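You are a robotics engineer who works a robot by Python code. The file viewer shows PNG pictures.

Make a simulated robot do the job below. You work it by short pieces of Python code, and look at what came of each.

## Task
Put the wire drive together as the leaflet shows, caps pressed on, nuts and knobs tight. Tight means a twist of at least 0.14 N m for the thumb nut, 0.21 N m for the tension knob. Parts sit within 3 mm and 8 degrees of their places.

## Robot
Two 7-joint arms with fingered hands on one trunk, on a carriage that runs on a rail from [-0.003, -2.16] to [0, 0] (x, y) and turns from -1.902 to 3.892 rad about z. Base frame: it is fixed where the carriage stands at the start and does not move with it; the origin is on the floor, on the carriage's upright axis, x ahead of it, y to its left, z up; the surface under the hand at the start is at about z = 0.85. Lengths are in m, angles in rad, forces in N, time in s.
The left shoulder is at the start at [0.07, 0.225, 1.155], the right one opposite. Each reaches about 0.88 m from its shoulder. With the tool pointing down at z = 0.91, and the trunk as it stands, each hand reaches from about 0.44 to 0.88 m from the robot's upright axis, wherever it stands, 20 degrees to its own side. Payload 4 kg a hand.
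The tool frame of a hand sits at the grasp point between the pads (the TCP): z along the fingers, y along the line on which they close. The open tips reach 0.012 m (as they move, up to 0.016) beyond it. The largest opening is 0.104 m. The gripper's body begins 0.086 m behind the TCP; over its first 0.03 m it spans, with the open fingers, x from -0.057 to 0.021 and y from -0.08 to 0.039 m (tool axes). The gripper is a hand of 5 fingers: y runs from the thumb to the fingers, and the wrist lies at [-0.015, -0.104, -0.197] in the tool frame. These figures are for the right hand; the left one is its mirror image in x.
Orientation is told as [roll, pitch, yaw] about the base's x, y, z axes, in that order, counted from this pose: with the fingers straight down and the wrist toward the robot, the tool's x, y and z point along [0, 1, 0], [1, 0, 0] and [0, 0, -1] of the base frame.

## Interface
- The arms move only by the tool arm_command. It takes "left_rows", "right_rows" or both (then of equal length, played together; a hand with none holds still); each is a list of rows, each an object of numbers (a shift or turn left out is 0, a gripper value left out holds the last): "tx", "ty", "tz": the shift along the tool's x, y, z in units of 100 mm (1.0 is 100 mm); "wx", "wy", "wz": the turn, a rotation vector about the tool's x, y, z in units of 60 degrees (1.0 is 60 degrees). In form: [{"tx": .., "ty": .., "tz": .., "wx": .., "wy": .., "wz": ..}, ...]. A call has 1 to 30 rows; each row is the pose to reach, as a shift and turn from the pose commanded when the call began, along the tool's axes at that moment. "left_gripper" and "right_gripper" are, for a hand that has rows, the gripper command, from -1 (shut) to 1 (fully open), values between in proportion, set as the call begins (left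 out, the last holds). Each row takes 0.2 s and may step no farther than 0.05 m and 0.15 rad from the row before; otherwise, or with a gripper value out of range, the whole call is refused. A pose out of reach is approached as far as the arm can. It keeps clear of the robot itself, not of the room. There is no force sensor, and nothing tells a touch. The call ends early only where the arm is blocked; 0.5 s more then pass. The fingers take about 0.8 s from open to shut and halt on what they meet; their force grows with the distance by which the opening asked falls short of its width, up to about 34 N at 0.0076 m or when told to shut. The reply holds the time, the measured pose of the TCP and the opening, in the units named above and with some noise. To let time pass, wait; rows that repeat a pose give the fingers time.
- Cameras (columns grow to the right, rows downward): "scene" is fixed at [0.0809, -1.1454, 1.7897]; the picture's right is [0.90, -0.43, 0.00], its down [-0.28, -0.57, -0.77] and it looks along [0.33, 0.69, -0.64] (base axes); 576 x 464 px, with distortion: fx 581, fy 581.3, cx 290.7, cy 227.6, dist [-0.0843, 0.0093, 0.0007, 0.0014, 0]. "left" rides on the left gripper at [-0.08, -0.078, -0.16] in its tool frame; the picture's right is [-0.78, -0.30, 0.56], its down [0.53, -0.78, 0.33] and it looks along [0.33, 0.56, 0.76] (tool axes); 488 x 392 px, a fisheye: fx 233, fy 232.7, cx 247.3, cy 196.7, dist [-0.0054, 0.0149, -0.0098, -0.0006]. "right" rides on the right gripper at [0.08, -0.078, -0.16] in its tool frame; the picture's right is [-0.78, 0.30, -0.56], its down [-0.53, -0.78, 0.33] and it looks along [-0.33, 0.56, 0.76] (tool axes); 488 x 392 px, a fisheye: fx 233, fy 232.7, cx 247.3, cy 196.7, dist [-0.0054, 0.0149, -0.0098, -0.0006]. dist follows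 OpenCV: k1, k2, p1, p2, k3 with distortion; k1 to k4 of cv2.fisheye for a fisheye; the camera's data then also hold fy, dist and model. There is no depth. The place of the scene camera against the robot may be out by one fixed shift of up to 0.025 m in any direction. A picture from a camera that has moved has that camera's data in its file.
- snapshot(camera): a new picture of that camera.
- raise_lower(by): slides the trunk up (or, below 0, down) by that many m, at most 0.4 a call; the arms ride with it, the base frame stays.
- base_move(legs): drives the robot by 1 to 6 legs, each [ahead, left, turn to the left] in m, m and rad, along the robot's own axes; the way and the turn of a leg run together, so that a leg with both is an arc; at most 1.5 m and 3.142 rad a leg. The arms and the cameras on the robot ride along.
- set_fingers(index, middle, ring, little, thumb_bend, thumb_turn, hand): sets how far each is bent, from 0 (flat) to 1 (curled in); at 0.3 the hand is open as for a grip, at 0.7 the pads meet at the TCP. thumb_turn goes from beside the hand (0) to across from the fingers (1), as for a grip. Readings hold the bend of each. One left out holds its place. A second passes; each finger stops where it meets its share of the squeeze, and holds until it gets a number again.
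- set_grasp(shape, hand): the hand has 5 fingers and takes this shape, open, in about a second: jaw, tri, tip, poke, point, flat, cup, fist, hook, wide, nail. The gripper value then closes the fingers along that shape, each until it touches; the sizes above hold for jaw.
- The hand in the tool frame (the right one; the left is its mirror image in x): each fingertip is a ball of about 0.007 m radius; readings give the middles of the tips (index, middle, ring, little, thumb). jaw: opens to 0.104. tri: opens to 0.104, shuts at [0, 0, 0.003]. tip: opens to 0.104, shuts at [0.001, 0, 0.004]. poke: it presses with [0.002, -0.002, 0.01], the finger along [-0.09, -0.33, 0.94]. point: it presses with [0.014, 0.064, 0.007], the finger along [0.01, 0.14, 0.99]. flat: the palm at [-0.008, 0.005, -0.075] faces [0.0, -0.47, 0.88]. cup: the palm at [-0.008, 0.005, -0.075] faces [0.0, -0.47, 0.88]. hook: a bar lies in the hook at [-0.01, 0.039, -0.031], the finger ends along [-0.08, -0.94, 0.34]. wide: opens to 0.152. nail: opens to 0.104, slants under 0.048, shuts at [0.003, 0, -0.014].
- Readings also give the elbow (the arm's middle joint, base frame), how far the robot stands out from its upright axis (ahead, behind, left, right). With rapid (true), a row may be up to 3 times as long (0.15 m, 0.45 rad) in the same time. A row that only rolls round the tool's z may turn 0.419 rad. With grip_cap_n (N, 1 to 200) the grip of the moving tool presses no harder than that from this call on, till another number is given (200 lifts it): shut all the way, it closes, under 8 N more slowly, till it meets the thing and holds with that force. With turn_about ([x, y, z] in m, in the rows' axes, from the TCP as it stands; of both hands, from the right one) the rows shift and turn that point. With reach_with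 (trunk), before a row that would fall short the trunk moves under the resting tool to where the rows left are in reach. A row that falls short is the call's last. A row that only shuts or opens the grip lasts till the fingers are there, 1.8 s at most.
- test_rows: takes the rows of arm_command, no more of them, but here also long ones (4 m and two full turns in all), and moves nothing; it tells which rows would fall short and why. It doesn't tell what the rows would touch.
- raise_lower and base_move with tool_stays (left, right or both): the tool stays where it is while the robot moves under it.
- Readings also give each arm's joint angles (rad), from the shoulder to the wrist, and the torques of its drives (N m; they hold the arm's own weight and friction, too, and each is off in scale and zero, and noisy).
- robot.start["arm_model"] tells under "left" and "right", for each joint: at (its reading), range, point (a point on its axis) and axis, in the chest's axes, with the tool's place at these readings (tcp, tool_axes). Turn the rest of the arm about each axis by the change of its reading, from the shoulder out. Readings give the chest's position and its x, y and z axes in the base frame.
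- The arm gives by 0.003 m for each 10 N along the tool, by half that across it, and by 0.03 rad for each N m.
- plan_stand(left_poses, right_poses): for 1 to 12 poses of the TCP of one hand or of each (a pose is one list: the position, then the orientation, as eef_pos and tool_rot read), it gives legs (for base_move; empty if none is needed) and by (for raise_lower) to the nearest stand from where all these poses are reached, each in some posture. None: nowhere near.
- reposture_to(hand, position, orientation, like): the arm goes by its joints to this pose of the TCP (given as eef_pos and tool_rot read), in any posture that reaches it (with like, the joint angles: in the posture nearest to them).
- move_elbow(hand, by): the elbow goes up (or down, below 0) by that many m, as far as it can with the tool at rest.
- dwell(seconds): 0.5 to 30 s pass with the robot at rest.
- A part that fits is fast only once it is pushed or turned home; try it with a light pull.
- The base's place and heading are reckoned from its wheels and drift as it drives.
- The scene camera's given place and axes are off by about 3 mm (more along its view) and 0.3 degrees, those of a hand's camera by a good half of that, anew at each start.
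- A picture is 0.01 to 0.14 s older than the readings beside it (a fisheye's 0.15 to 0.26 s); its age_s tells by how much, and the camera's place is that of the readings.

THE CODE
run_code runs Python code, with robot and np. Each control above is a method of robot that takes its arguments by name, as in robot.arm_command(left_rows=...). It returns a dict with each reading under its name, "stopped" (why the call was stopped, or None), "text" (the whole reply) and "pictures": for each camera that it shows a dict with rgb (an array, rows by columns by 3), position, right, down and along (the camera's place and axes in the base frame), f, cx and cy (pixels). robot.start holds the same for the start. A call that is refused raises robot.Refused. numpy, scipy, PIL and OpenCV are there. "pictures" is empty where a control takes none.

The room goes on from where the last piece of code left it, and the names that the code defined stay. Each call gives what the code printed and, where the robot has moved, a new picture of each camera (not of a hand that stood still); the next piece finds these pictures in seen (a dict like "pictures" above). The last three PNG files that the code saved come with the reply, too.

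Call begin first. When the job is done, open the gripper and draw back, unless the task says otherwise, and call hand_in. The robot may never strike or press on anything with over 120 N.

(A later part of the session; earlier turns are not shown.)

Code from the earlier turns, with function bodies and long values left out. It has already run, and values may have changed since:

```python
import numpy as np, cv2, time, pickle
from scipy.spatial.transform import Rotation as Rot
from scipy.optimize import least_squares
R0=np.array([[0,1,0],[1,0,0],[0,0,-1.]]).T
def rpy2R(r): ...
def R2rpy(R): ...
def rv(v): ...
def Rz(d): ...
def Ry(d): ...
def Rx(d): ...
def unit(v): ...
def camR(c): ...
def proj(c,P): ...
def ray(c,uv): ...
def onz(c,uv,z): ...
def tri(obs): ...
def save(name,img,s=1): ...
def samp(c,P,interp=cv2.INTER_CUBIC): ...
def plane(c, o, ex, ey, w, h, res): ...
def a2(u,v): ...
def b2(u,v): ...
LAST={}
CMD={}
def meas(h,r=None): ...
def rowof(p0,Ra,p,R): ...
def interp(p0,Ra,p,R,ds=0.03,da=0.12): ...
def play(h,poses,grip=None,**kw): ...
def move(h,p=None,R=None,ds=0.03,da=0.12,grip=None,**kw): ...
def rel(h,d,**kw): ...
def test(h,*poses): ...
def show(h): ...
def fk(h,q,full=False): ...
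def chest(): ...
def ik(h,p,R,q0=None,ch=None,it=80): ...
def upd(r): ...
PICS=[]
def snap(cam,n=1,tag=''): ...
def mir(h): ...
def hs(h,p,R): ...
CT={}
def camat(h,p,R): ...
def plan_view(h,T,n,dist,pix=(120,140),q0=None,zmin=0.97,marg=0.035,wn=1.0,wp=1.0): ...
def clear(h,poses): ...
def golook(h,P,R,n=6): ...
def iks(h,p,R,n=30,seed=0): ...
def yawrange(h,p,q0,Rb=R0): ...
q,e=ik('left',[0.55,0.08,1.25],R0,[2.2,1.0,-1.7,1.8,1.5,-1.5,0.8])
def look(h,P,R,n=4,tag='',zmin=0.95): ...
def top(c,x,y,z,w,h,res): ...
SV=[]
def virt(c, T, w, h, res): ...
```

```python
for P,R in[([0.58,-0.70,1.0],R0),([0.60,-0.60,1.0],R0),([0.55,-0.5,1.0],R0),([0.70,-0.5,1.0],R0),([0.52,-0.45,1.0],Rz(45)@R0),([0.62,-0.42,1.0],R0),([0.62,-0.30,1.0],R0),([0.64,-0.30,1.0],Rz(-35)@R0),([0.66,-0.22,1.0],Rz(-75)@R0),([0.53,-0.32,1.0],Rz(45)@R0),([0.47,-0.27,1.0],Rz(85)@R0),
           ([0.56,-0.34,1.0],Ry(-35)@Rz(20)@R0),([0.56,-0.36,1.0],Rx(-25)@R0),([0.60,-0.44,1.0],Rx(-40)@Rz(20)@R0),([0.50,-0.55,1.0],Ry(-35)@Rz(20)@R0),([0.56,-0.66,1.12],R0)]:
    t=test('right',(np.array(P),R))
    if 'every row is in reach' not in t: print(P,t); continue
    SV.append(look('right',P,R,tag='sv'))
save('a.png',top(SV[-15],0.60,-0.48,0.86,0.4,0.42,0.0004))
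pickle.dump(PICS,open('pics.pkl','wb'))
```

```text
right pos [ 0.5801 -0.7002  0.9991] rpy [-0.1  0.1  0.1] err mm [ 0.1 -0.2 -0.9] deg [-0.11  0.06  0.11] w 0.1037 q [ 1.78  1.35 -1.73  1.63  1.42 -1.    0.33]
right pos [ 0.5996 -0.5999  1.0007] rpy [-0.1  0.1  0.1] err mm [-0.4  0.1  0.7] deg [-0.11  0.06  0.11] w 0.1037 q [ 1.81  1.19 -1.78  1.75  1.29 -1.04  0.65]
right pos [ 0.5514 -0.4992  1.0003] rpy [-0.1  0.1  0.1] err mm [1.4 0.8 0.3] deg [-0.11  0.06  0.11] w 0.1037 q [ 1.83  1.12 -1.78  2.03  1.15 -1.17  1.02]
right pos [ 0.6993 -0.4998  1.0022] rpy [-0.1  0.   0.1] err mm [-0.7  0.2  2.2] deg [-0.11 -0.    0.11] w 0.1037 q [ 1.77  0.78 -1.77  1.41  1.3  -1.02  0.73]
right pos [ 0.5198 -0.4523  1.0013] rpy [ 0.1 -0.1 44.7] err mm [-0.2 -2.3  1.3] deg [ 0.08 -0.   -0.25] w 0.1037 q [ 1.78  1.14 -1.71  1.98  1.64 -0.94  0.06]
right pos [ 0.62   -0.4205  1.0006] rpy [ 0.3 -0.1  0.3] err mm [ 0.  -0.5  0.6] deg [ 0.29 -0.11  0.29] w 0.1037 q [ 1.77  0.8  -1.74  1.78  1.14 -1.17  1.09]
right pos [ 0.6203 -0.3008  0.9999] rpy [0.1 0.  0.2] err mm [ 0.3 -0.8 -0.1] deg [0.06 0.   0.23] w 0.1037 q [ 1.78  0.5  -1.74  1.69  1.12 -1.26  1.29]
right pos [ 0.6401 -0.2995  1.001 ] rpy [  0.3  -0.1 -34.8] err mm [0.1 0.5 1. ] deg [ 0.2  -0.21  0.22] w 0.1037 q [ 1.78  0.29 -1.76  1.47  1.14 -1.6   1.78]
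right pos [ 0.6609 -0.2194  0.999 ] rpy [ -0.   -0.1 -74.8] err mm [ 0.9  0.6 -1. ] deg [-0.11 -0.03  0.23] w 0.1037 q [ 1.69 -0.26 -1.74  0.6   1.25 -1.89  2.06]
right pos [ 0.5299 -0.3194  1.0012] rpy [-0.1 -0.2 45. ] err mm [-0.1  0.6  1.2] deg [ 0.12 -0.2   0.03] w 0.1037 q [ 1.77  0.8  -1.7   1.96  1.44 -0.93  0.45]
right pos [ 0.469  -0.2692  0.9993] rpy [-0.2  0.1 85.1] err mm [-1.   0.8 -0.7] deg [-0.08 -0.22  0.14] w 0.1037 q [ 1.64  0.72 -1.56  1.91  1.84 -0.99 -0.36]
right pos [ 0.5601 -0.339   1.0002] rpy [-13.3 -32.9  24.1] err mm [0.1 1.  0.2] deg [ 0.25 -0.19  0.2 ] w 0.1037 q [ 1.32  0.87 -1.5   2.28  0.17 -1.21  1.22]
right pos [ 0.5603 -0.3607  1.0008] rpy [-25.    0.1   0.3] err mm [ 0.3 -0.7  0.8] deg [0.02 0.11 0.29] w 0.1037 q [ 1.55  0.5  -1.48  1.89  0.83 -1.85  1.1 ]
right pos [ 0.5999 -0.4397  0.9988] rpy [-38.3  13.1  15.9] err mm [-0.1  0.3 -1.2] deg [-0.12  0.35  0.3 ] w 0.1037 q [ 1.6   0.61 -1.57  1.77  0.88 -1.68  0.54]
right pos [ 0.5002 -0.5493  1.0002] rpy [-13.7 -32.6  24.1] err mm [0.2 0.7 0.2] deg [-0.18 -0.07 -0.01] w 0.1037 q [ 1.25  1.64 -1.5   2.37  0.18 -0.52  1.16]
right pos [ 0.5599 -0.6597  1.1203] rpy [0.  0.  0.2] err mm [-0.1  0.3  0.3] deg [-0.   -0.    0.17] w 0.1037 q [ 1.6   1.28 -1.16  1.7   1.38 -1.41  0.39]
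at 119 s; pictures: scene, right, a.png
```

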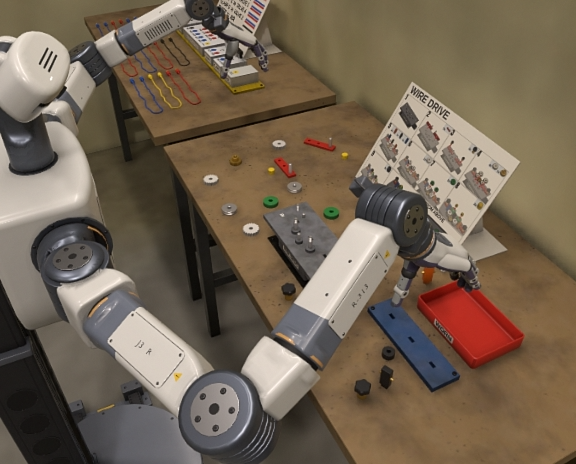

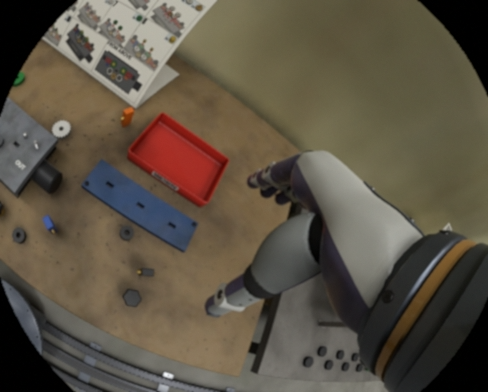

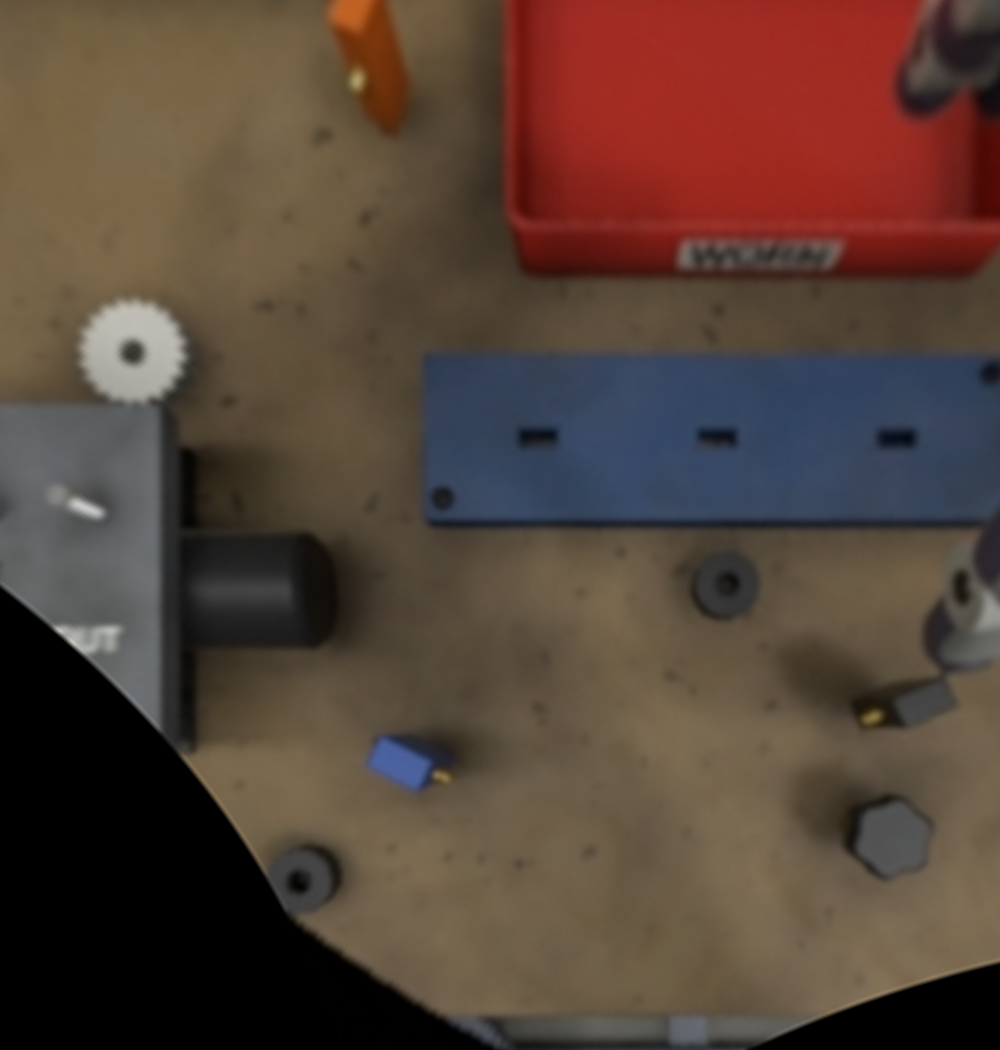

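```python
from scipy import ndimage as ndi
def handmask(cam):
    m=np.ones((392,488),np.uint8)
    poly=np.array([(0,235),(50,228),(120,188),(165,146),(200,148),(252,172),(250,198),(215,212),(245,258),(295,290),(292,322),(235,308),(175,290),(150,330),(120,392),(0,392)],float)
    if cam=='right': poly[:,0]=494.6-poly[:,0]; poly[poly[:,0]>487,0]=488
    cv2.fillPoly(m,[poly.astype(np.int32)],0)
    yy,xx=np.mgrid[:392,:488]; m[np.hypot(xx-247.3,yy-196.7)>240]=0
    m[:3]=0;m[-3:]=0;m[:,:3]=0;m[:,-3:]=0
    return m
HM={k:handmask(k) for k in('left','right')}
def specks(c,z=0.85,res=0.0005):
    xs=np.arange(0.41,0.86,res); ys=np.arange(-0.72,0.33,res)
    P=np.stack(list(np.meshgrid(xs,ys,indexing='ij'))+[np.full((len(xs),len(ys)),z)],-1)
    uv=proj(c,P).astype(np.float32); im=cv2.remap(c['rgb'].astype(np.float32),uv[...,0],uv[...,1],cv2.INTER_CUBIC)
    d=P-c['position']; D=np.linalg.norm(d,axis=-1)
    ok=(cv2.remap(HM[c['cam']],uv[...,0],uv[...,1],cv2.INTER_NEAREST)>0)&(d@c['along']>0.45*D)&(D<0.46)&(-d[...,2]/D>0.55)
    b=cv2.GaussianBlur(im,(0,0),2); 
    br=(b[...,0]>b[...,1]*1.04)&(b[...,0]<b[...,1]*1.45)&(b[...,2]<b[...,1]*0.88)&(b[...,2]>b[...,1]*0.5)&(b[...,1]>40)
    ok=ndi.minimum_filter((ok&br).astype(np.uint8),19)>0
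    g=np.log(im.mean(-1).clip(5)); dog=cv2.GaussianBlur(g,(0,0),7)-cv2.GaussianBlur(g,(0,0),3)
    pk=np.argwhere((dog==ndi.maximum_filter(dog,13))&(dog>0.022)&ok); out=[]
    for i,j in pk:
        w=dog[i-1:i+2,j-1:j+2]; gx=(w[2,1]-w[0,1])/2; gy=(w[1,2]-w[1,0])/2
        H=np.array([[w[2,1]+w[0,1]-2*w[1,1],(w[2,2]+w[0,0]-w[0,2]-w[2,0])/4],[0,w[1,2]+w[1,0]-2*w[1,1]]]);H[1,0]=H[0,1]
        e=np.linalg.eigvalsh(-H)
        if e[0]<e[1]*0.3: continue
        o=-np.linalg.solve(H,[gx,gy]); p=np.array([xs[i]+o[0]*res,ys[j]+o[1]*res,z])
        out.append((p,proj(c,p),dog[i,j]))
    return out
t=time.time(); SP=[specks(c) for c in SV]; print([len(s) for s in SP],time.time()-t)
im=np.full((900,2100,3),255,np.uint8)
for c,s in zip(SV,SP):
    for p,uv,_ in s: cv2.circle(im,(int((0.33-p[1])*2000),int((0.86-p[0])*2000)),1,(255,0,0) if c['cam']=='left' else (0,0,255),-1)
save('a.png',im)
```

```text
Traceback (most recent call last):
  File "code17", line 31, in <module>
    t=time.time(); SP=[specks(c) for c in SV]; print([len(s) for s in SP],time.time()-t)
                       ~~~~~~^^^
  File "code17", line 24, in specks
    w=dog[i-1:i+2,j-1:j+2]; gx=(w[2,1]-w[0,1])/2; gy=(w[1,2]-w[1,0])/2
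                                ~^^^^^
IndexError: index 2 is out of bounds for axis 0 with size 0
at 119 s; pictures: none, as the robot has not moved
```

```python
def specks(c,z=0.85,res=0.0005):
    xs=np.arange(0.41,0.86,res); ys=np.arange(-0.72,0.33,res)
    P=np.stack(list(np.meshgrid(xs,ys,indexing='ij'))+[np.full((len(xs),len(ys)),z)],-1)
    uv=proj(c,P).astype(np.float32); im=cv2.remap(c['rgb'].astype(np.float32),uv[...,0],uv[...,1],cv2.INTER_CUBIC)
    d=P-c['position']; D=np.linalg.norm(d,axis=-1)
    ok=(cv2.remap(HM[c['cam']],uv[...,0],uv[...,1],cv2.INTER_NEAREST)>0)&(d@c['along']>0.45*D)&(D<0.46)&(-d[...,2]/D>0.55)
    b=cv2.GaussianBlur(im,(0,0),2); 
    br=(b[...,0]>b[...,1]*1.04)&(b[...,0]<b[...,1]*1.45)&(b[...,2]<b[...,1]*0.88)&(b[...,2]>b[...,1]*0.5)&(b[...,1]>40)
    ok=ndi.minimum_filter((ok&br).astype(np.uint8),19,mode='constant')>0
    g=np.log(im.mean(-1).clip(5)); dog=cv2.GaussianBlur(g,(0,0),7)-cv2.GaussianBlur(g,(0,0),3)
    pk=np.argwhere((dog==ndi.maximum_filter(dog,13))&(dog>0.022)&ok); out=[]
    for i,j in pk:
        w=dog[i-1:i+2,j-1:j+2]; gx=(w[2,1]-w[0,1])/2; gy=(w[1,2]-w[1,0])/2
        H=np.array([[w[2,1]+w[0,1]-2*w[1,1],(w[2,2]+w[0,0]-w[0,2]-w[2,0])/4],[0,w[1,2]+w[1,0]-2*w[1,1]]]);H[1,0]=H[0,1]
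        e=np.linalg.eigvalsh(-H)
        if e[0]<e[1]*0.3: continue
        o=-np.linalg.solve(H,[gx,gy]); p=np.array([xs[i]+o[0]*res,ys[j]+o[1]*res,z])
        out.append((p,proj(c,p),dog[i,j]))
    return out
t=time.time(); SP=[specks(c) for c in SV]; print([len(s) for s in SP],time.time()-t)
im=np.full((900,2100,3),255,np.uint8)
for c,s in zip(SV,SP):
    for p,uv,_ in s: cv2.circle(im,(int((0.33-p[1])*2000),int((0.86-p[0])*2000)),2,(255,0,0) if c['cam']=='left' else (0,0,255),-1)
save('a.png',im)
```

```text
[68, 73, 64, 73, 72, 53, 49, 62, 39, 55, 54, 45, 30, 12, 47, 44, 70, 55, 26, 52, 73, 64, 52, 49, 64, 58, 39, 42, 37, 32, 14, 50, 52, 46, 29] 46.20452547073364
at 119 s; pictures: none, as the robot has not moved
```

View /workdir/runs/start0/a.png

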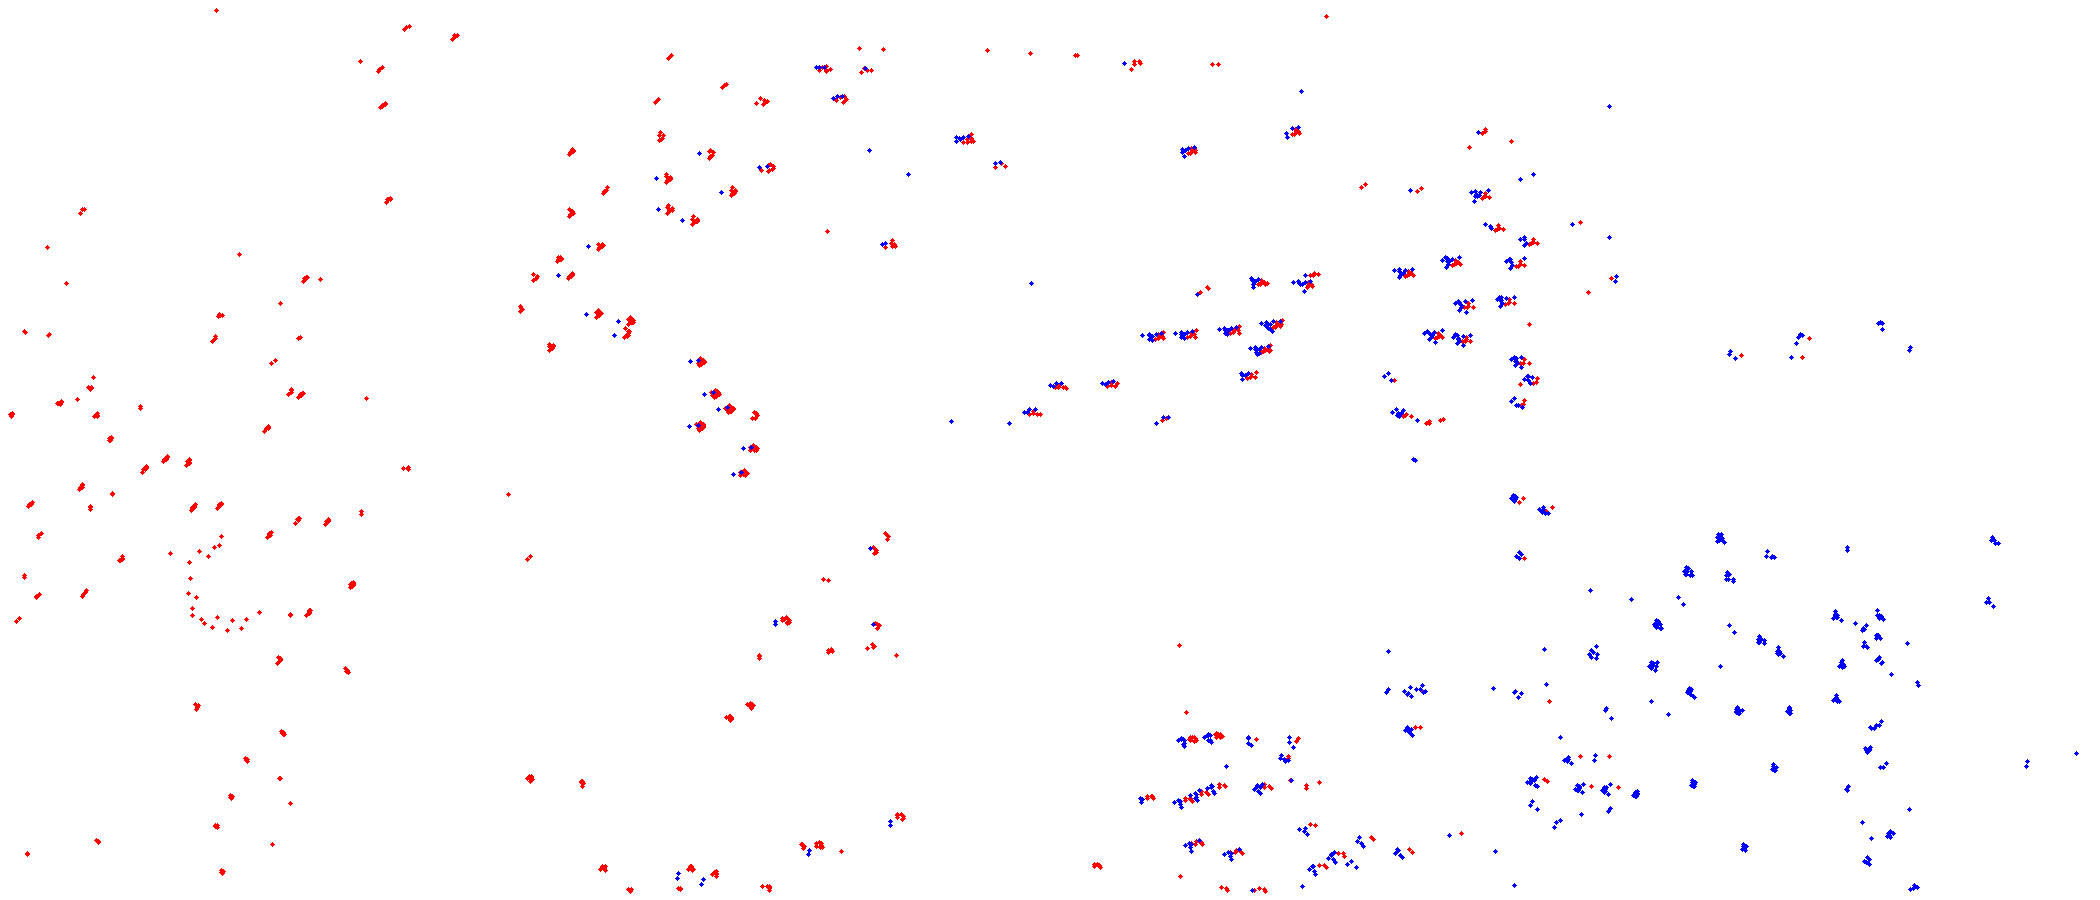

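```python
from scipy.cluster.hierarchy import fclusterdata
from scipy.sparse import lil_matrix
def withpose(c,p,M):
    c=dict(c); c.update(position=p,right=M[:,0],down=M[:,1],along=M[:,2]); return c
def corr(c,m):
    M=camR(c); return withpose(c,c['position']+M@m[:3],M@rv(m[3:]))
OB=[(i,uv) for i,s in enumerate(SP) for p,uv,_ in s]
oi=np.array([o[0] for o in OB]); ouv=np.array([o[1] for o in OB])
def ground(cams,z):
    P=np.zeros((len(oi),3))
    for i,c in enumerate(cams): P[oi==i]=onz(c,ouv[oi==i],z)
    return P
def cluster(P,t):
    lab=fclusterdata(P[:,:2],t,'distance',method='average'); cnt=np.bincount(lab); return lab,cnt[lab]>=3
def resid(cams,z,lab,ok):
    P=ground(cams,z); n=np.bincount(lab[ok],minlength=lab.max()+1).clip(1)
    mean=np.stack([np.bincount(lab[ok],P[ok,k],lab.max()+1)/n for k in range(3)],1)
    return ((P-mean[lab])[ok,:2]*1e3),mean
def srcc(c,src):
    if src=='cam': return c
    h=c['cam']; p,R=meas(h,c['rd']) if src=='meas' else c['cmd'][h]
    k=camat(h,p,R); return withpose(c,k['position'],camR(k))
def build(x,src): return [corr(srcc(c,src),x[0:6] if c['cam']=='left' else x[6:12]) for c in SV]
RES={}
for src in('cam','meas'):
    x=np.r_[np.zeros(12),0.85]
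    for t in(0.006,0.004,0.003):
        lab,ok=cluster(ground(build(x,src),x[12]),t)
        o=least_squares(lambda x:np.r_[resid(build(x,src),x[12],lab,ok)[0].ravel(),x[:12]*30],x,loss='soft_l1',f_scale=0.3,x_scale=1e-3,max_nfev=15); x=o.x
    e=resid(build(x,src),x[12],lab,ok)[0]
    print(src,ok.sum(),'rms',e.std(),'mad',np.median(np.abs(e)),x[:3]*1e3,np.degrees(x[3:6]),x[6:9]*1e3,np.degrees(x[9:12]),x[12])
    print(np.array([e[oi[ok]==i].mean(0) for i in range(len(SV))]).round(2).T)
    RES[src]=(x,lab,ok)
```

```text
cam 1591 rms 0.6751663902230381 mad 0.4406468996382973 [0.2558 0.0766 0.9548] [-0.2648  0.1069 -0.0414] [1.3134 2.192  2.6535] [-0.1292 -0.0175 -0.0939] 0.8505181129962891
[[ 0.2  -0.76 -0.12 -0.36  0.67  0.96 -1.03  0.46  0.56  0.12 -0.95 -0.06 -0.5  -0.75  0.14  0.92  0.3  -0.11  0.42  1.21 -0.22  0.42 -0.93  0.51 -0.   -0.19
   0.02 -0.09 -0.21 -0.38 -0.68 -0.02  0.02 -0.69 -0.2 ]
 [ 0.13  1.31 -0.47 -0.41  0.26 -0.01 -1.06  0.29 -0.58  0.33  0.31 -0.56 -0.46  0.77 -0.9   1.15 -0.61  0.14 -0.16 -0.84  1.06 -0.26 -0.76  0.66  0.56 -0.17
   0.06 -0.1  -0.35  0.88 -0.06 -0.08 -0.28  0.13 -0.21]]
meas 1584 rms 0.7266546720706212 mad 0.43446788946728543 [ 1.2105  0.6307 -1.1774] [ 0.0032  0.0789 -0.0918] [0.9571 5.1878 3.9115] [ 0.1363  0.0957 -0.0566] 0.8503035594320784
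[[ 0.28  0.48  0.12 -0.46  0.23 -0.28  0.26 -0.49 -0.12 -0.2   0.45 -0.05 -0.67 -1.46  0.52  0.05 -1.54  1.41 -0.08  0.23  0.12  1.32  0.29 -1.11 -0.24 -0.44
  -0.03 -0.11  0.97 -0.37  0.14  0.71 -0.19 -0.6  -0.18]
 [ 0.17 -0.4   0.16 -0.14  0.22 -0.57 -0.01 -0.32 -0.53  1.3  -0.24  1.07  0.03 -0.02 -0.04  0.17  0.11 -0.21  0.03 -0.46  0.18  0.7   0.11 -1.18 -0.81 -1.39
   0.54  1.48  0.07  0.55 -0.03 -0.6   0.5   0.42  0.03]]
at 119 s; pictures: none, as the robot has not moved
```

```python
x,lab,ok=RES['cam']; cams=build(x,'cam')
def pnp(c,P,uv,prior=None):
    def f(m): return np.r_[(proj(corr(c,m),P)-uv).ravel()/0.2,m[:3]/0.003,m[3:]/0.01]
    o=least_squares(f,np.zeros(6),loss='soft_l1',x_scale=1e-3); return corr(c,o.x),o
def pose_diff(a,b): return np.r_[b['position']-a['position'],Rot.from_matrix(camR(b)@camR(a).T).as_rotvec()]
# full BA, Gauss-Newton
z=0.8505
for rnd in range(3):
    lab,ok=cluster(ground(cams,z),[0.003,0.002,0.0015][rnd]); _,pts=resid(cams,z,lab,ok)
    ids=np.unique(lab[ok]); idx={l:k for k,l in enumerate(ids)}; pk=np.array([idx.get(l,-1) for l in lab]); pts=pts[ids]
    N=len(SV); M=len(pts)
    mount={k:np.zeros(6) for k in[(h,s) for h in('left','right') for s in('cam','meas','cmd')]} if rnd==0 else mount
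    keys=list(mount)
    for it in range(5):
        nv=6*N+2*M+1+36; H=np.zeros((nv,nv)); g=np.zeros(nv); allr=[]
        for i,c in enumerate(cams):
            s=ok&(oi==i); P=pts[pk[s]].copy(); P[:,2]=z; r0=(proj(c,P)-ouv[s]); allr.append(r0)
            J=np.zeros((s.sum(),2,nv))
            for k in range(6):
                d=np.zeros(6); d[k]=1e-5; J[:,:,6*i+k]=(proj(corr(c,d),P)-ouv[s]-r0)/1e-5
            for k in range(3):
                d=np.zeros(3); d[k]=1e-5; dj=(proj(c,P+d)-ouv[s]-r0)/1e-5
                if k<2: J[np.arange(s.sum()),:,6*N+2*pk[s]+k]=dj
                else: J[:,:,6*N+2*M]=dj
            w=1/0.15/np.sqrt(1+(r0**2).sum(1)/0.3**2)
            J=(J*w[:,None,None]).reshape(-1,nv); H+=J.T@J; g+=J.T@(r0*w[:,None]).ravel()
            for sname,sg in(('cam',.0008),('meas',.0008),('cmd',.0008)):
                if sname=='cmd' and c['cam']=='left' and i>8: continue
                kk=keys.index((c['cam'],sname)); m=mount[keys[kk]]; b=srcc(SV[i],sname); W=np.r_[[1/sg]*3,[1/.0025]*3]
                r1=pose_diff(corr(b,m),c)*W; J=np.zeros((6,nv))
                for k in range(6):
                    d=np.zeros(6); d[k]=1e-5
                    J[:,6*i+k]=(pose_diff(corr(b,m),corr(c,d))*W-r1)/1e-5; J[:,6*N+2*M+1+6*kk+k]=(pose_diff(corr(b,m+d),c)*W-r1)/1e-5
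                H+=J.T@J; g+=J.T@r1
        dx=-np.linalg.solve(H+np.eye(nv)*1e2,g)
        cams=[corr(c,dx[6*i:6*i+6]) for i,c in enumerate(cams)]; pts[:,:2]+=dx[6*N:6*N+2*M].reshape(-1,2); z+=dx[6*N+2*M]
        for kk,k in enumerate(keys): mount[k]=mount[k]+dx[6*N+2*M+1+6*kk:][:6]
    e=np.concatenate(allr); print(M,ok.sum(),'px rms',e.std(),'mad',np.median(np.abs(e)),'z',z)
for k in keys:
    ii=[i for i in range(N) if SV[i]['cam']==k[0] and not(k==('left','cmd') and i>8)]
    D=np.array([pose_diff(corr(srcc(SV[i],k[1]),mount[k]),cams[i]) for i in ii])
    print(k,mount[k][:3]*1e3,np.degrees(mount[k][3:]),'| sd mm',D[:,:3].std(0)*1e3,'deg',np.degrees(D[:,3:].std(0)))
    if k[1]=='cmd': print(np.c_[D[:,:3]*1e3,np.degrees(D[:,3:])].round(2))
```

```text
209 1591 px rms 0.14049971359397848 mad 0.051932715510929484 z 0.8501509341993942
207 1582 px rms 0.11949833241310834 mad 0.05170693098381207 z 0.8501537021223551
206 1574 px rms 0.11036814310366794 mad 0.05153528638293636 z 0.8501511505003712
('left', 'cam') [1.2734 0.6493 0.5923] [-0.1996  0.0358 -0.0394] | sd mm [0.5543 0.6594 0.5594] deg [0.0357 0.0687 0.0594]
('left', 'meas') [ 0.91   0.429 -0.435] [-0.0695  0.137  -0.1148] | sd mm [0.5648 0.4844 0.5934] deg [0.0499 0.0545 0.0886]
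('left', 'cmd') [ 1.355   0.3132 -0.6566] [-0.0945  0.0469 -0.0311] | sd mm [0.4616 0.4283 0.5007] deg [0.0681 0.0768 0.0559]
[[ 0.72  0.5  -0.63  0.03  0.08  0.01]
 [ 0.69  0.08  0.13  0.06  0.1   0.  ]
 [-0.51 -0.43  0.37  0.08  0.06  0.06]
 [-0.5  -0.6  -0.51 -0.14  0.    0.03]
 [-0.45  0.31  0.08 -0.09 -0.18 -0.09]
 [-0.09  0.26  0.96 -0.05 -0.   -0.01]
 [ 0.38  0.64 -0.5  -0.02 -0.01 -0.04]
 [ 0.07 -0.52 -0.33 -0.03 -0.02 -0.06]
 [-0.24 -0.03  0.42  0.03 -0.01  0.09]]
('right', 'cam') [0.4905 3.4964 2.6145] [-0.0097  0.1045 -0.0857] | sd mm [0.57   0.4499 0.7718] deg [0.0623 0.0603 0.0583]
('right', 'meas') [-0.2415  3.7871  4.1128] [-0.012   0.1879 -0.135 ] | sd mm [0.5599 0.7438 0.5547] deg [0.0645 0.074  0.0752]
('right', 'cmd') [-0.1641  3.8967  3.7973] [ 0.0968  0.1591 -0.2393] | sd mm [0.4928 0.3661 0.5158] deg [0.1303 0.1167 0.0793]
[[-0.14  0.28 -0.43 -0.07  0.1  -0.01]
 [-0.24  0.45  0.55 -0.14  0.12 -0.02]
 [ 0.56  0.4   0.01 -0.12  0.15 -0.03]
 [-0.64  0.4   0.99 -0.12  0.09 -0.02]
 [ 0.79 -0.79  0.27  0.08 -0.15 -0.25]
 [ 0.13 -0.67  0.1   0.29 -0.05  0.03]
 [ 0.88 -0.06 -0.19  0.13  0.07 -0.  ]
 [-0.91 -0.04  0.06  0.08 -0.18  0.06]
 [ 0.2  -0.25 -0.99 -0.07 -0.04 -0.02]
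 [-0.43 -0.1   0.24  0.15 -0.09 -0.07]
 [-0.04 -0.15 -0.92 -0.01 -0.17  0.08]
 [ 0.08  0.45  0.17  0.23 -0.06  0.07]
 [-0.16 -0.09  0.83 -0.08  0.17  0.11]
 [-0.22  0.11 -0.01 -0.09  0.15  0.03]
 [ 0.73  0.33 -0.26 -0.08 -0.09 -0.05]
 [-0.11  0.23  0.06  0.06  0.01  0.03]]
at 119 s; pictures: none, as the robot has not moved
```

```python
ZT=z; MAP=pts.copy(); MAP[:,2]=ZT
MAPN=np.bincount(pk[ok],minlength=len(MAP))
SVC=cams
MOUNT=dict(mount)
src=r'''
def withpose(c,p,M):
    c=dict(c); c.update(position=p,right=M[:,0],down=M[:,1],along=M[:,2]); return c
def corr(c,m):
    M=camR(c); return withpose(c,c['position']+M@m[:3],M@rv(m[3:]))
def pose_diff(a,b): return np.r_[b['position']-a['position'],Rot.from_matrix(camR(b)@camR(a).T).as_rotvec()]
def vis(c,P,mask=True):
    uv=proj(c,P); u=np.round(uv).astype(int); ok=(u[...,0]>=0)&(u[...,0]<488)&(u[...,1]>=0)&(u[...,1]<392)
    d=P-c['position']; ok&=(d@c['along']>0.4*np.linalg.norm(d,axis=-1))
    m=HM[c['cam']] if mask else HM0
    return ok&(m[u[...,1].clip(0,391),u[...,0].clip(0,487)]>0)
yy,xx=np.mgrid[:392,:488]; HM0=((np.hypot(xx-247.3,yy-196.7)<=240)&(xx>2)&(xx<485)&(yy>2)&(yy<389)).astype(np.uint8)
def fimg(c):
    if '_f' not in c: c['_f']=c['rgb'].astype(np.float32)
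    return c['_f']
def edges(c,P,T,rng):
    uv=proj(c,P); t=proj(c,P+T*1e-4)-uv; t/=np.linalg.norm(t,axis=1)[:,None]+1e-12; n=np.c_[t[:,1],-t[:,0]]
    s=np.arange(-rng-1,rng+1.01,0.25); pr=0
    for a in(-0.6,0,0.6):
        q=(uv[:,None]+s[None,:,None]*n[:,None]+a*t[:,None]).astype(np.float32)
        pr=pr+cv2.remap(fimg(c),q[...,0],q[...,1],cv2.INTER_CUBIC)/3
    g=np.linalg.norm(ndi.gaussian_filter1d(pr,2,axis=1,order=1,mode='nearest'),axis=2)*4
    pk=(g[:,1:-1]>=g[:,:-2])&(g[:,1:-1]>=g[:,2:])&(np.abs(s[1:-1])<=rng)
    sc=np.where(pk,g[:,1:-1]*np.exp(-(s[1:-1]/rng)**2),0); k=sc.argmax(1)+1; i=np.arange(len(P))
    a,b,d=g[i,k-1],g[i,k],g[i,k+1]; off=s[k]+0.25*np.clip(0.5*(a-d)/(a-2*b+d-1e-9),-1,1)
    return uv+n*off[:,None],n,np.where(sc.max(1)>0,b,0)
def efit(model,x0,cs,free=None,rngs=(3,2,1.5,1.2),gmin=4,mask=True,prior=None,quiet=False,sel=None):
    # model(x,c) -> P,T,visible
    x=np.array(x0,float); free=np.arange(len(x)) if free is None else np.array(free)
    for rng in rngs:
        ob=[]
        for c in cs:
            P,T,v=model(x,c); v=v&vis(c,P,mask)
            if sel is not None: v=v&sel(c,P)
            if v.sum()<2: continue
            q,n,g=edges(c,P[v],T[v],rng); i=np.where(v)[0][g>gmin]
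            ob.append((c,i,q[g>gmin],n[g>gmin],np.minimum(1,g[g>gmin]/20)))
        def f(y):
            xx=x.copy(); xx[free]=y
            r=[((proj(c,model(xx,c)[0][i])-q)*n).sum(1)*w for c,i,q,n,w in ob]
            if prior is not None: r.append(prior(xx))
            return np.concatenate(r)
        o=least_squares(f,x[free],loss='cauchy',f_scale=0.15*rng,x_scale='jac',max_nfev=12); x[free]=o.x
    if not quiet: print('  fit',x,'n',len(o.fun),'views',len(ob),'mad %.2f'%np.median(np.abs(o.fun)))
    return x
def circ(C,r,n=36,R=np.eye(3)):
    a=np.arange(n)*2*np.pi/n; u=np.c_[np.cos(a),np.sin(a),0*a]@R.T; t=np.c_[-np.sin(a),np.cos(a),0*a]@R.T
    return np.array(C)+r*u,t,u
def seg(A,B,n=8,m=0.12):
    A=np.array(A,float);B=np.array(B,float); s=np.linspace(m,1-m,n)[:,None]; return A+(B-A)*s,np.tile(unit(B-A),(n,1))
def rect(C,a,b,R=np.eye(3),na=6,nb=6,m=0.15):
    k=[np.array(C)+R@[i*a/2,j*b/2,0] for i,j in((1,1),(-1,1),(-1,-1),(1,-1))]
    s=[seg(k[i],k[(i+1)%4],na if i%2==0 else nb,m) for i in range(4)]
    return np.concatenate([x[0] for x in s]),np.concatenate([x[1] for x in s])
def cat(*L):
    return np.concatenate([l[0] for l in L]),np.concatenate([l[1] for l in L]),np.concatenate([l[2] if len(l)>2 else np.ones(len(l[0]),bool) for l in L])
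def sil(c,C,r,z0,z1,n=4,R=np.eye(3)):
    ax=R[:,2]; d=c['position']-np.array(C); d=d-ax*(d@ax); D=np.linalg.norm(d); d=d/D; s=np.cross(ax,d); k=min(r/D,.99); o=[]
    for sg in(1,-1):
        e=np.array(C)+r*(d*k+sg*s*np.sqrt(1-k*k)); o.append(seg(e+ax*z0,e+ax*z1,n,0.15))
    return cat(*o)
def front(c,C,r,n=36,R=np.eye(3),th=0.1):
    P,T,u=circ(C,r,n,R); d=c['position']-P; return P,T,(u*d).sum(1)>th*np.linalg.norm(d,axis=1)
def virtax(c,T):
    T=np.array(T,float); d=unit(T-c['position']); ex=np.cross(d,[0,0,1.])
    ex=unit(ex) if np.linalg.norm(ex)>.25 else np.array([0,-1.,0])
    ey=unit(np.cross(d,ex)); return np.cross(ey,d),ey,d
def virt(c,T,w,h,res,pts=None,gam=1,col=(0,255,255)):
    T=np.array(T,float); ex,ey,d=virtax(c,T); im=plane(c,T,ex,ey,w,h,res)
    if gam!=1: im=(255*(im/255.)**gam).astype(np.uint8)
    if pts is not None and len(pts):
        q=np.array(pts)-c['position']; q=q*(np.linalg.norm(T-c['position'])/(q@d))[:,None]+c['position']-T
        for a,b in zip((q@ex+w/2)/res-.5,(q@ey+h/2)/res-.5): cv2.circle(im,(int(round(a*16)),int(round(b*16))),14,col,-1,cv2.LINE_AA,4)
    return im
def grid(ims,nc):
    ims=list(ims)
    while len(ims)%nc: ims.append(np.zeros_like(ims[0]))
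    return np.vstack([np.hstack(ims[i:i+nc]) for i in range(0,len(ims),nc)])
def near(T,n=12,cs=None,rad=0.02):
    T=np.array(T,float); cs=SVC if cs is None else cs
    Q=T+rad*np.array([[1,0,0],[-1,0,0],[0,1,0],[0,-1,0],[0,0,0]])
    return sorted([c for c in cs if vis(c,Q).all()],key=lambda c:np.linalg.norm(c['position']-T))[:n]
def mpts(model,x,c):
    P,T,v=model(x,c); return P[v]
'''
open('lib3.py','w').write(src); exec(src)
def m_plate(x,c):
    R=rv([0,0,x[3]]); C=x[:3]
    return cat(rect(C,x[4],x[5],R,8,16,0.05),*[rect(C+R@[x[6],k*x[7],0],x[8],x[9],R,2,4,0.3) for k in(-1,0,1)])
cs=near([0.565,-0.245,0.91],22)
xp=efit(m_plate,[0.566,-0.2525,0.91,0,0.118,0.262,0.004,0.0708,0.007,0.015],cs,rngs=(5,3,2,1.5,1.2))
save('a.png',grid([virt(c,xp[:3],0.3,0.16,0.0004,mpts(m_plate,xp,c)) for c in cs[:6]],2))
pickle.dump(dict(MAP=MAP,MOUNT=MOUNT,SVC=SVC,CT=CT),open('cal.pkl','wb'))
```

```text
fit [ 0.5662 -0.2509  0.9118 -0.0007  0.117   0.2597  0.0037  0.0699  0.0063  0.0145] n 1230 views 18 mad 0.13
at 119 s; pictures: a.png
```

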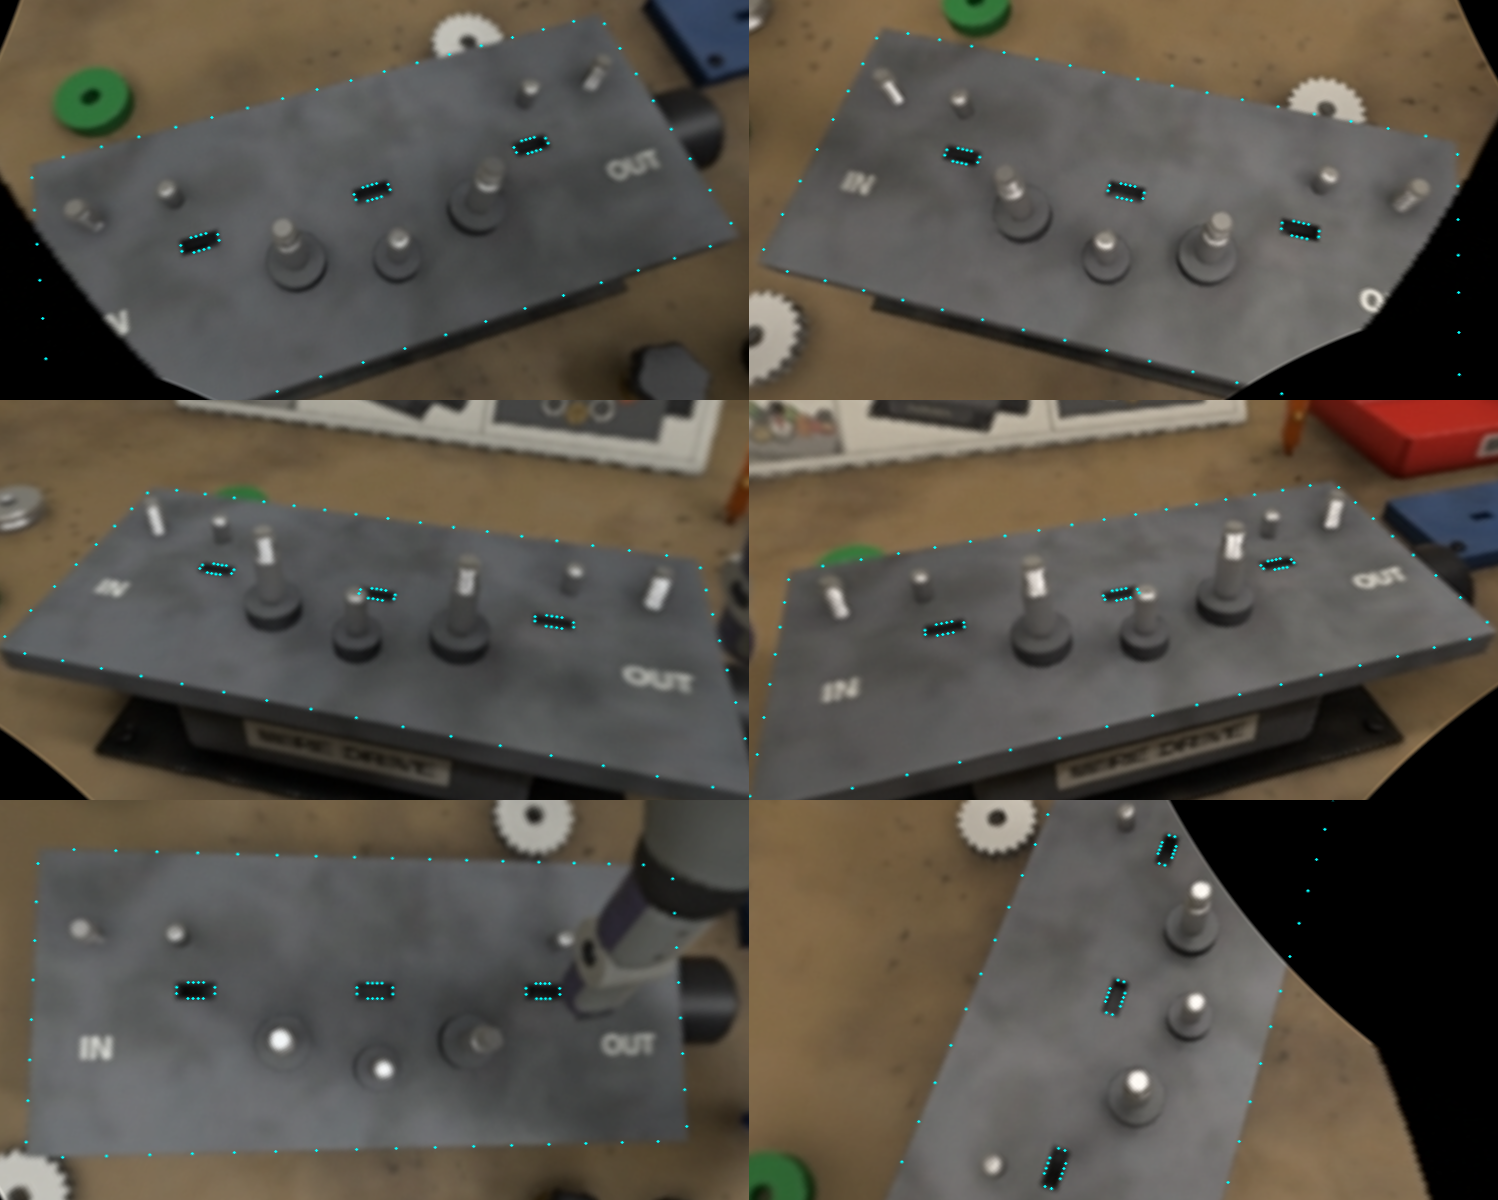

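```python
ZP=0.9119; YC=-0.2509
def backrim(c,C,r,n=24,th=0.15):
    P,T,u=circ(C,r,n); d=c['position']-P; return P,T,(u*d).sum(1)<th*np.linalg.norm(d,axis=1)
def m_pin(x,c): # x,y,r,ztop,zbase
    C=np.array([x[0],x[1],0])
    return cat(circ(C+[0,0,x[3]],x[2],16)[:2],sil(c,C,x[2],x[4],x[3]),front(c,C+[0,0,x[4]],x[2],16))
def m_shaft(x,c): # x,y,r,ztop,rc,zc
    C=np.array([x[0],x[1],0])
    return cat(circ(C+[0,0,x[3]],x[2],16)[:2],sil(c,C,x[2],x[3]-0.012,x[3]),circ(C+[0,0,x[5]],x[4],30)[:2],front(c,C+[0,0,ZP],x[4],30))
PIN={}; ims=[]
for n,x0,m,fr in[('studL',[0.5905,YC+.11,0.003,0.932,ZP],m_pin,[0,1,2,3]),('studR',[0.5905,YC-.11,0.003,0.932,ZP],m_pin,[0,1,2,3]),('pivL',[0.5905,YC+.077,0.0035,0.923,ZP],m_pin,[0,1,2,3]),('pivR',[0.5905,YC-.077,0.0035,0.923,ZP],m_pin,[0,1,2,3]),
    ('shL',[0.549,YC+.036,0.004,0.953,0.011,0.92],m_shaft,None),('shR',[0.549,YC-.036,0.004,0.953,0.011,0.92],m_shaft,None),('shC',[0.539,YC,0.0035,0.937,0.009,0.92],m_shaft,None)]:
    cs=near([x0[0],x0[1],0.925],14); print(n,end='')
    PIN[n]=x=efit(m,x0,cs,fr,rngs=(4,3,2,1.5,1.2,1.2),gmin=3)
    lo_c=sorted(cs,key=lambda c:unit(c['position']-[x[0],x[1],.92])[2])
    ims+=[virt(c,[x[0],x[1],(ZP+x[3])/2],0.03,0.05,0.00014,mpts(m,x,c)) for c in(lo_c[0],lo_c[2],lo_c[6])]
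save('a.png',grid([ims[3*j+i] for i in range(3) for j in range(7)],7))
```

```text
studL  fit [ 0.5905 -0.1429  0.0029  0.9282  0.9119] n 369 views 13 mad 0.27
studR  fit [ 0.5901 -0.3588  0.0029  0.9282  0.9119] n 396 views 14 mad 0.24
pivL  fit [ 0.5898 -0.175   0.0025  0.9221  0.9119] n 396 views 14 mad 0.24
pivR  fit [ 0.5896 -0.3269  0.0025  0.9221  0.9119] n 399 views 14 mad 0.29
shL  fit [ 0.5494 -0.2147  0.0029  0.9513  0.0109  0.9198] n 774 views 13 mad 0.24
shR  fit [ 0.5493 -0.2867  0.003   0.9511  0.0106  0.9192] n 808 views 14 mad 0.22
shC  fit [ 0.5391 -0.2509  0.0028  0.9364  0.0089  0.9205] n 825 views 14 mad 0.27
at 119 s; pictures: a.png
```

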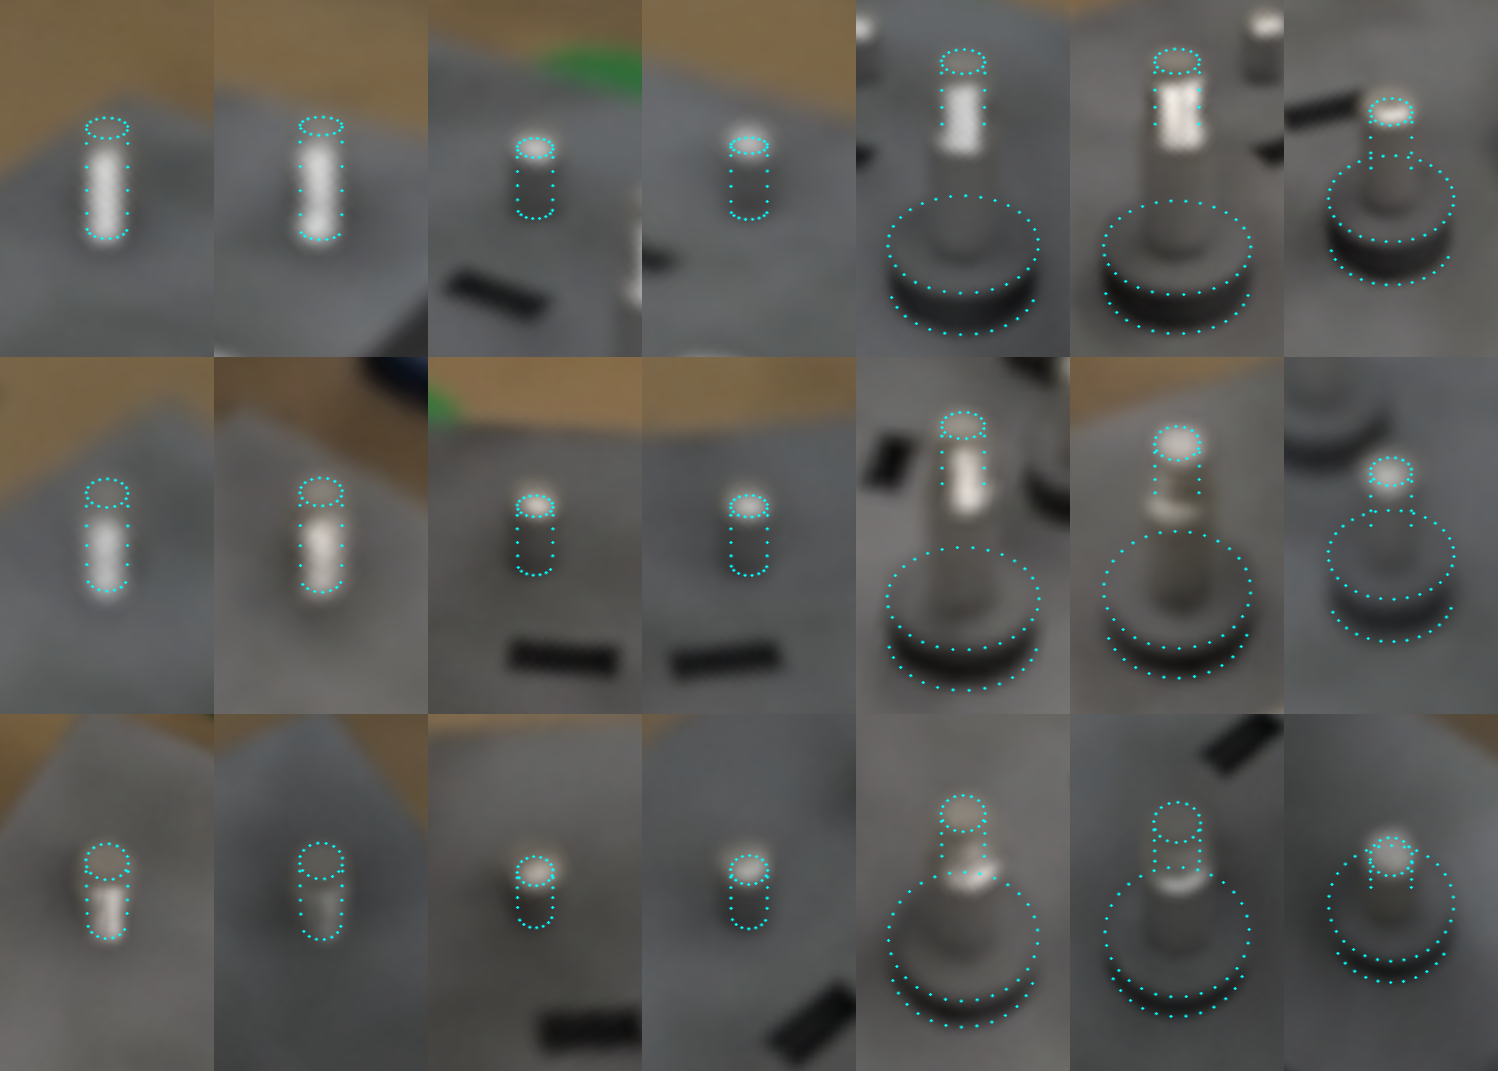

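```python
def m_disc(x,c): # x,y,ztop,R,rhole
    return cat(circ(x[:3],x[3],47)[:2],circ(x[:3],x[4],16)[:2])
def tp(u,v): return np.array([0.62+0.22-v*0.0004,0.08+0.25-u*0.0004,0.855])
def reh(c,P,z): d=P-c['position']; return c['position']+d*(z-c['position'][2])/d[2]
def tp2(u,v): return np.array([0.60+0.21-v*0.0004,-0.48+0.2-u*0.0004,0.86])
G={'gear1':(reh(SV[0],tp(442,927),.858),.02,.0045),'gear2':(reh(SV[0],tp(228,287),.858),.02,.0045),'gear3':(reh(SV[6],np.array([0.565+.08-760*.0002,-.25+.15-57*.0002,.91]),.858),.02,.0045),'gear4':(reh(SV[-15],tp2(133,352),.858),.02,.0045),
'steel1':(reh(SV[0],tp(799,436),.862),.02,.0045),'steel2':(np.array([0.46,0.018,.862]),.02,.0045),'green1':(reh(SV[0],tp(1170,350),.862),.02,.0045),'green2':(reh(SV[0],tp(877,658),.862),.02,.0045),
'nut1':(reh(SV[-15],tp2(298,881),.864),.012,.004),'nut2':(reh(SV[-15],tp2(727,583),.864),.012,.004),'pinion':(reh(SV[0],tp(294,672),.87),.0095,.004),'cap1':(reh(SV[0],tp(541,494),.862),.009,0),'cap2':(np.array([0.80,0.065,0.862]),.009,0)}
ims=[]
for n,(p,r,rh) in G.items():
    cs=near(p,10); im=top(cs[0],*p,0.1,0.1,0.0004); cv2.putText(im,n,(3,15),0,.5,(255,255,255)); cv2.circle(im,(125,125),3,(255,0,0)); ims.append(im); print(n,p,len(cs))
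save('a.png',grid(ims,5))
```

```text
gear1 [0.4697 0.1537 0.858 ] 10
gear2 [0.7232 0.2384 0.858 ] 10
gear3 [ 0.4828 -0.0971  0.858 ] 10
gear4 [ 0.6702 -0.332   0.858 ] 10
steel1 [0.6623 0.0148 0.862 ] 10
steel2 [0.46  0.018 0.862] 10
green1 [ 0.6959 -0.1302  0.862 ] 10
green2 [ 0.5756 -0.0157  0.862 ] 10
nut1 [ 0.4585 -0.4008  0.864 ] 10
nut2 [ 0.5761 -0.5701  0.864 ] 10
pinion [0.5689 0.2118 0.87  ] 10
cap1 [0.6397 0.1156 0.862 ] 10
cap2 [0.8   0.065 0.862] 10
at 119 s; pictures: a.png
```

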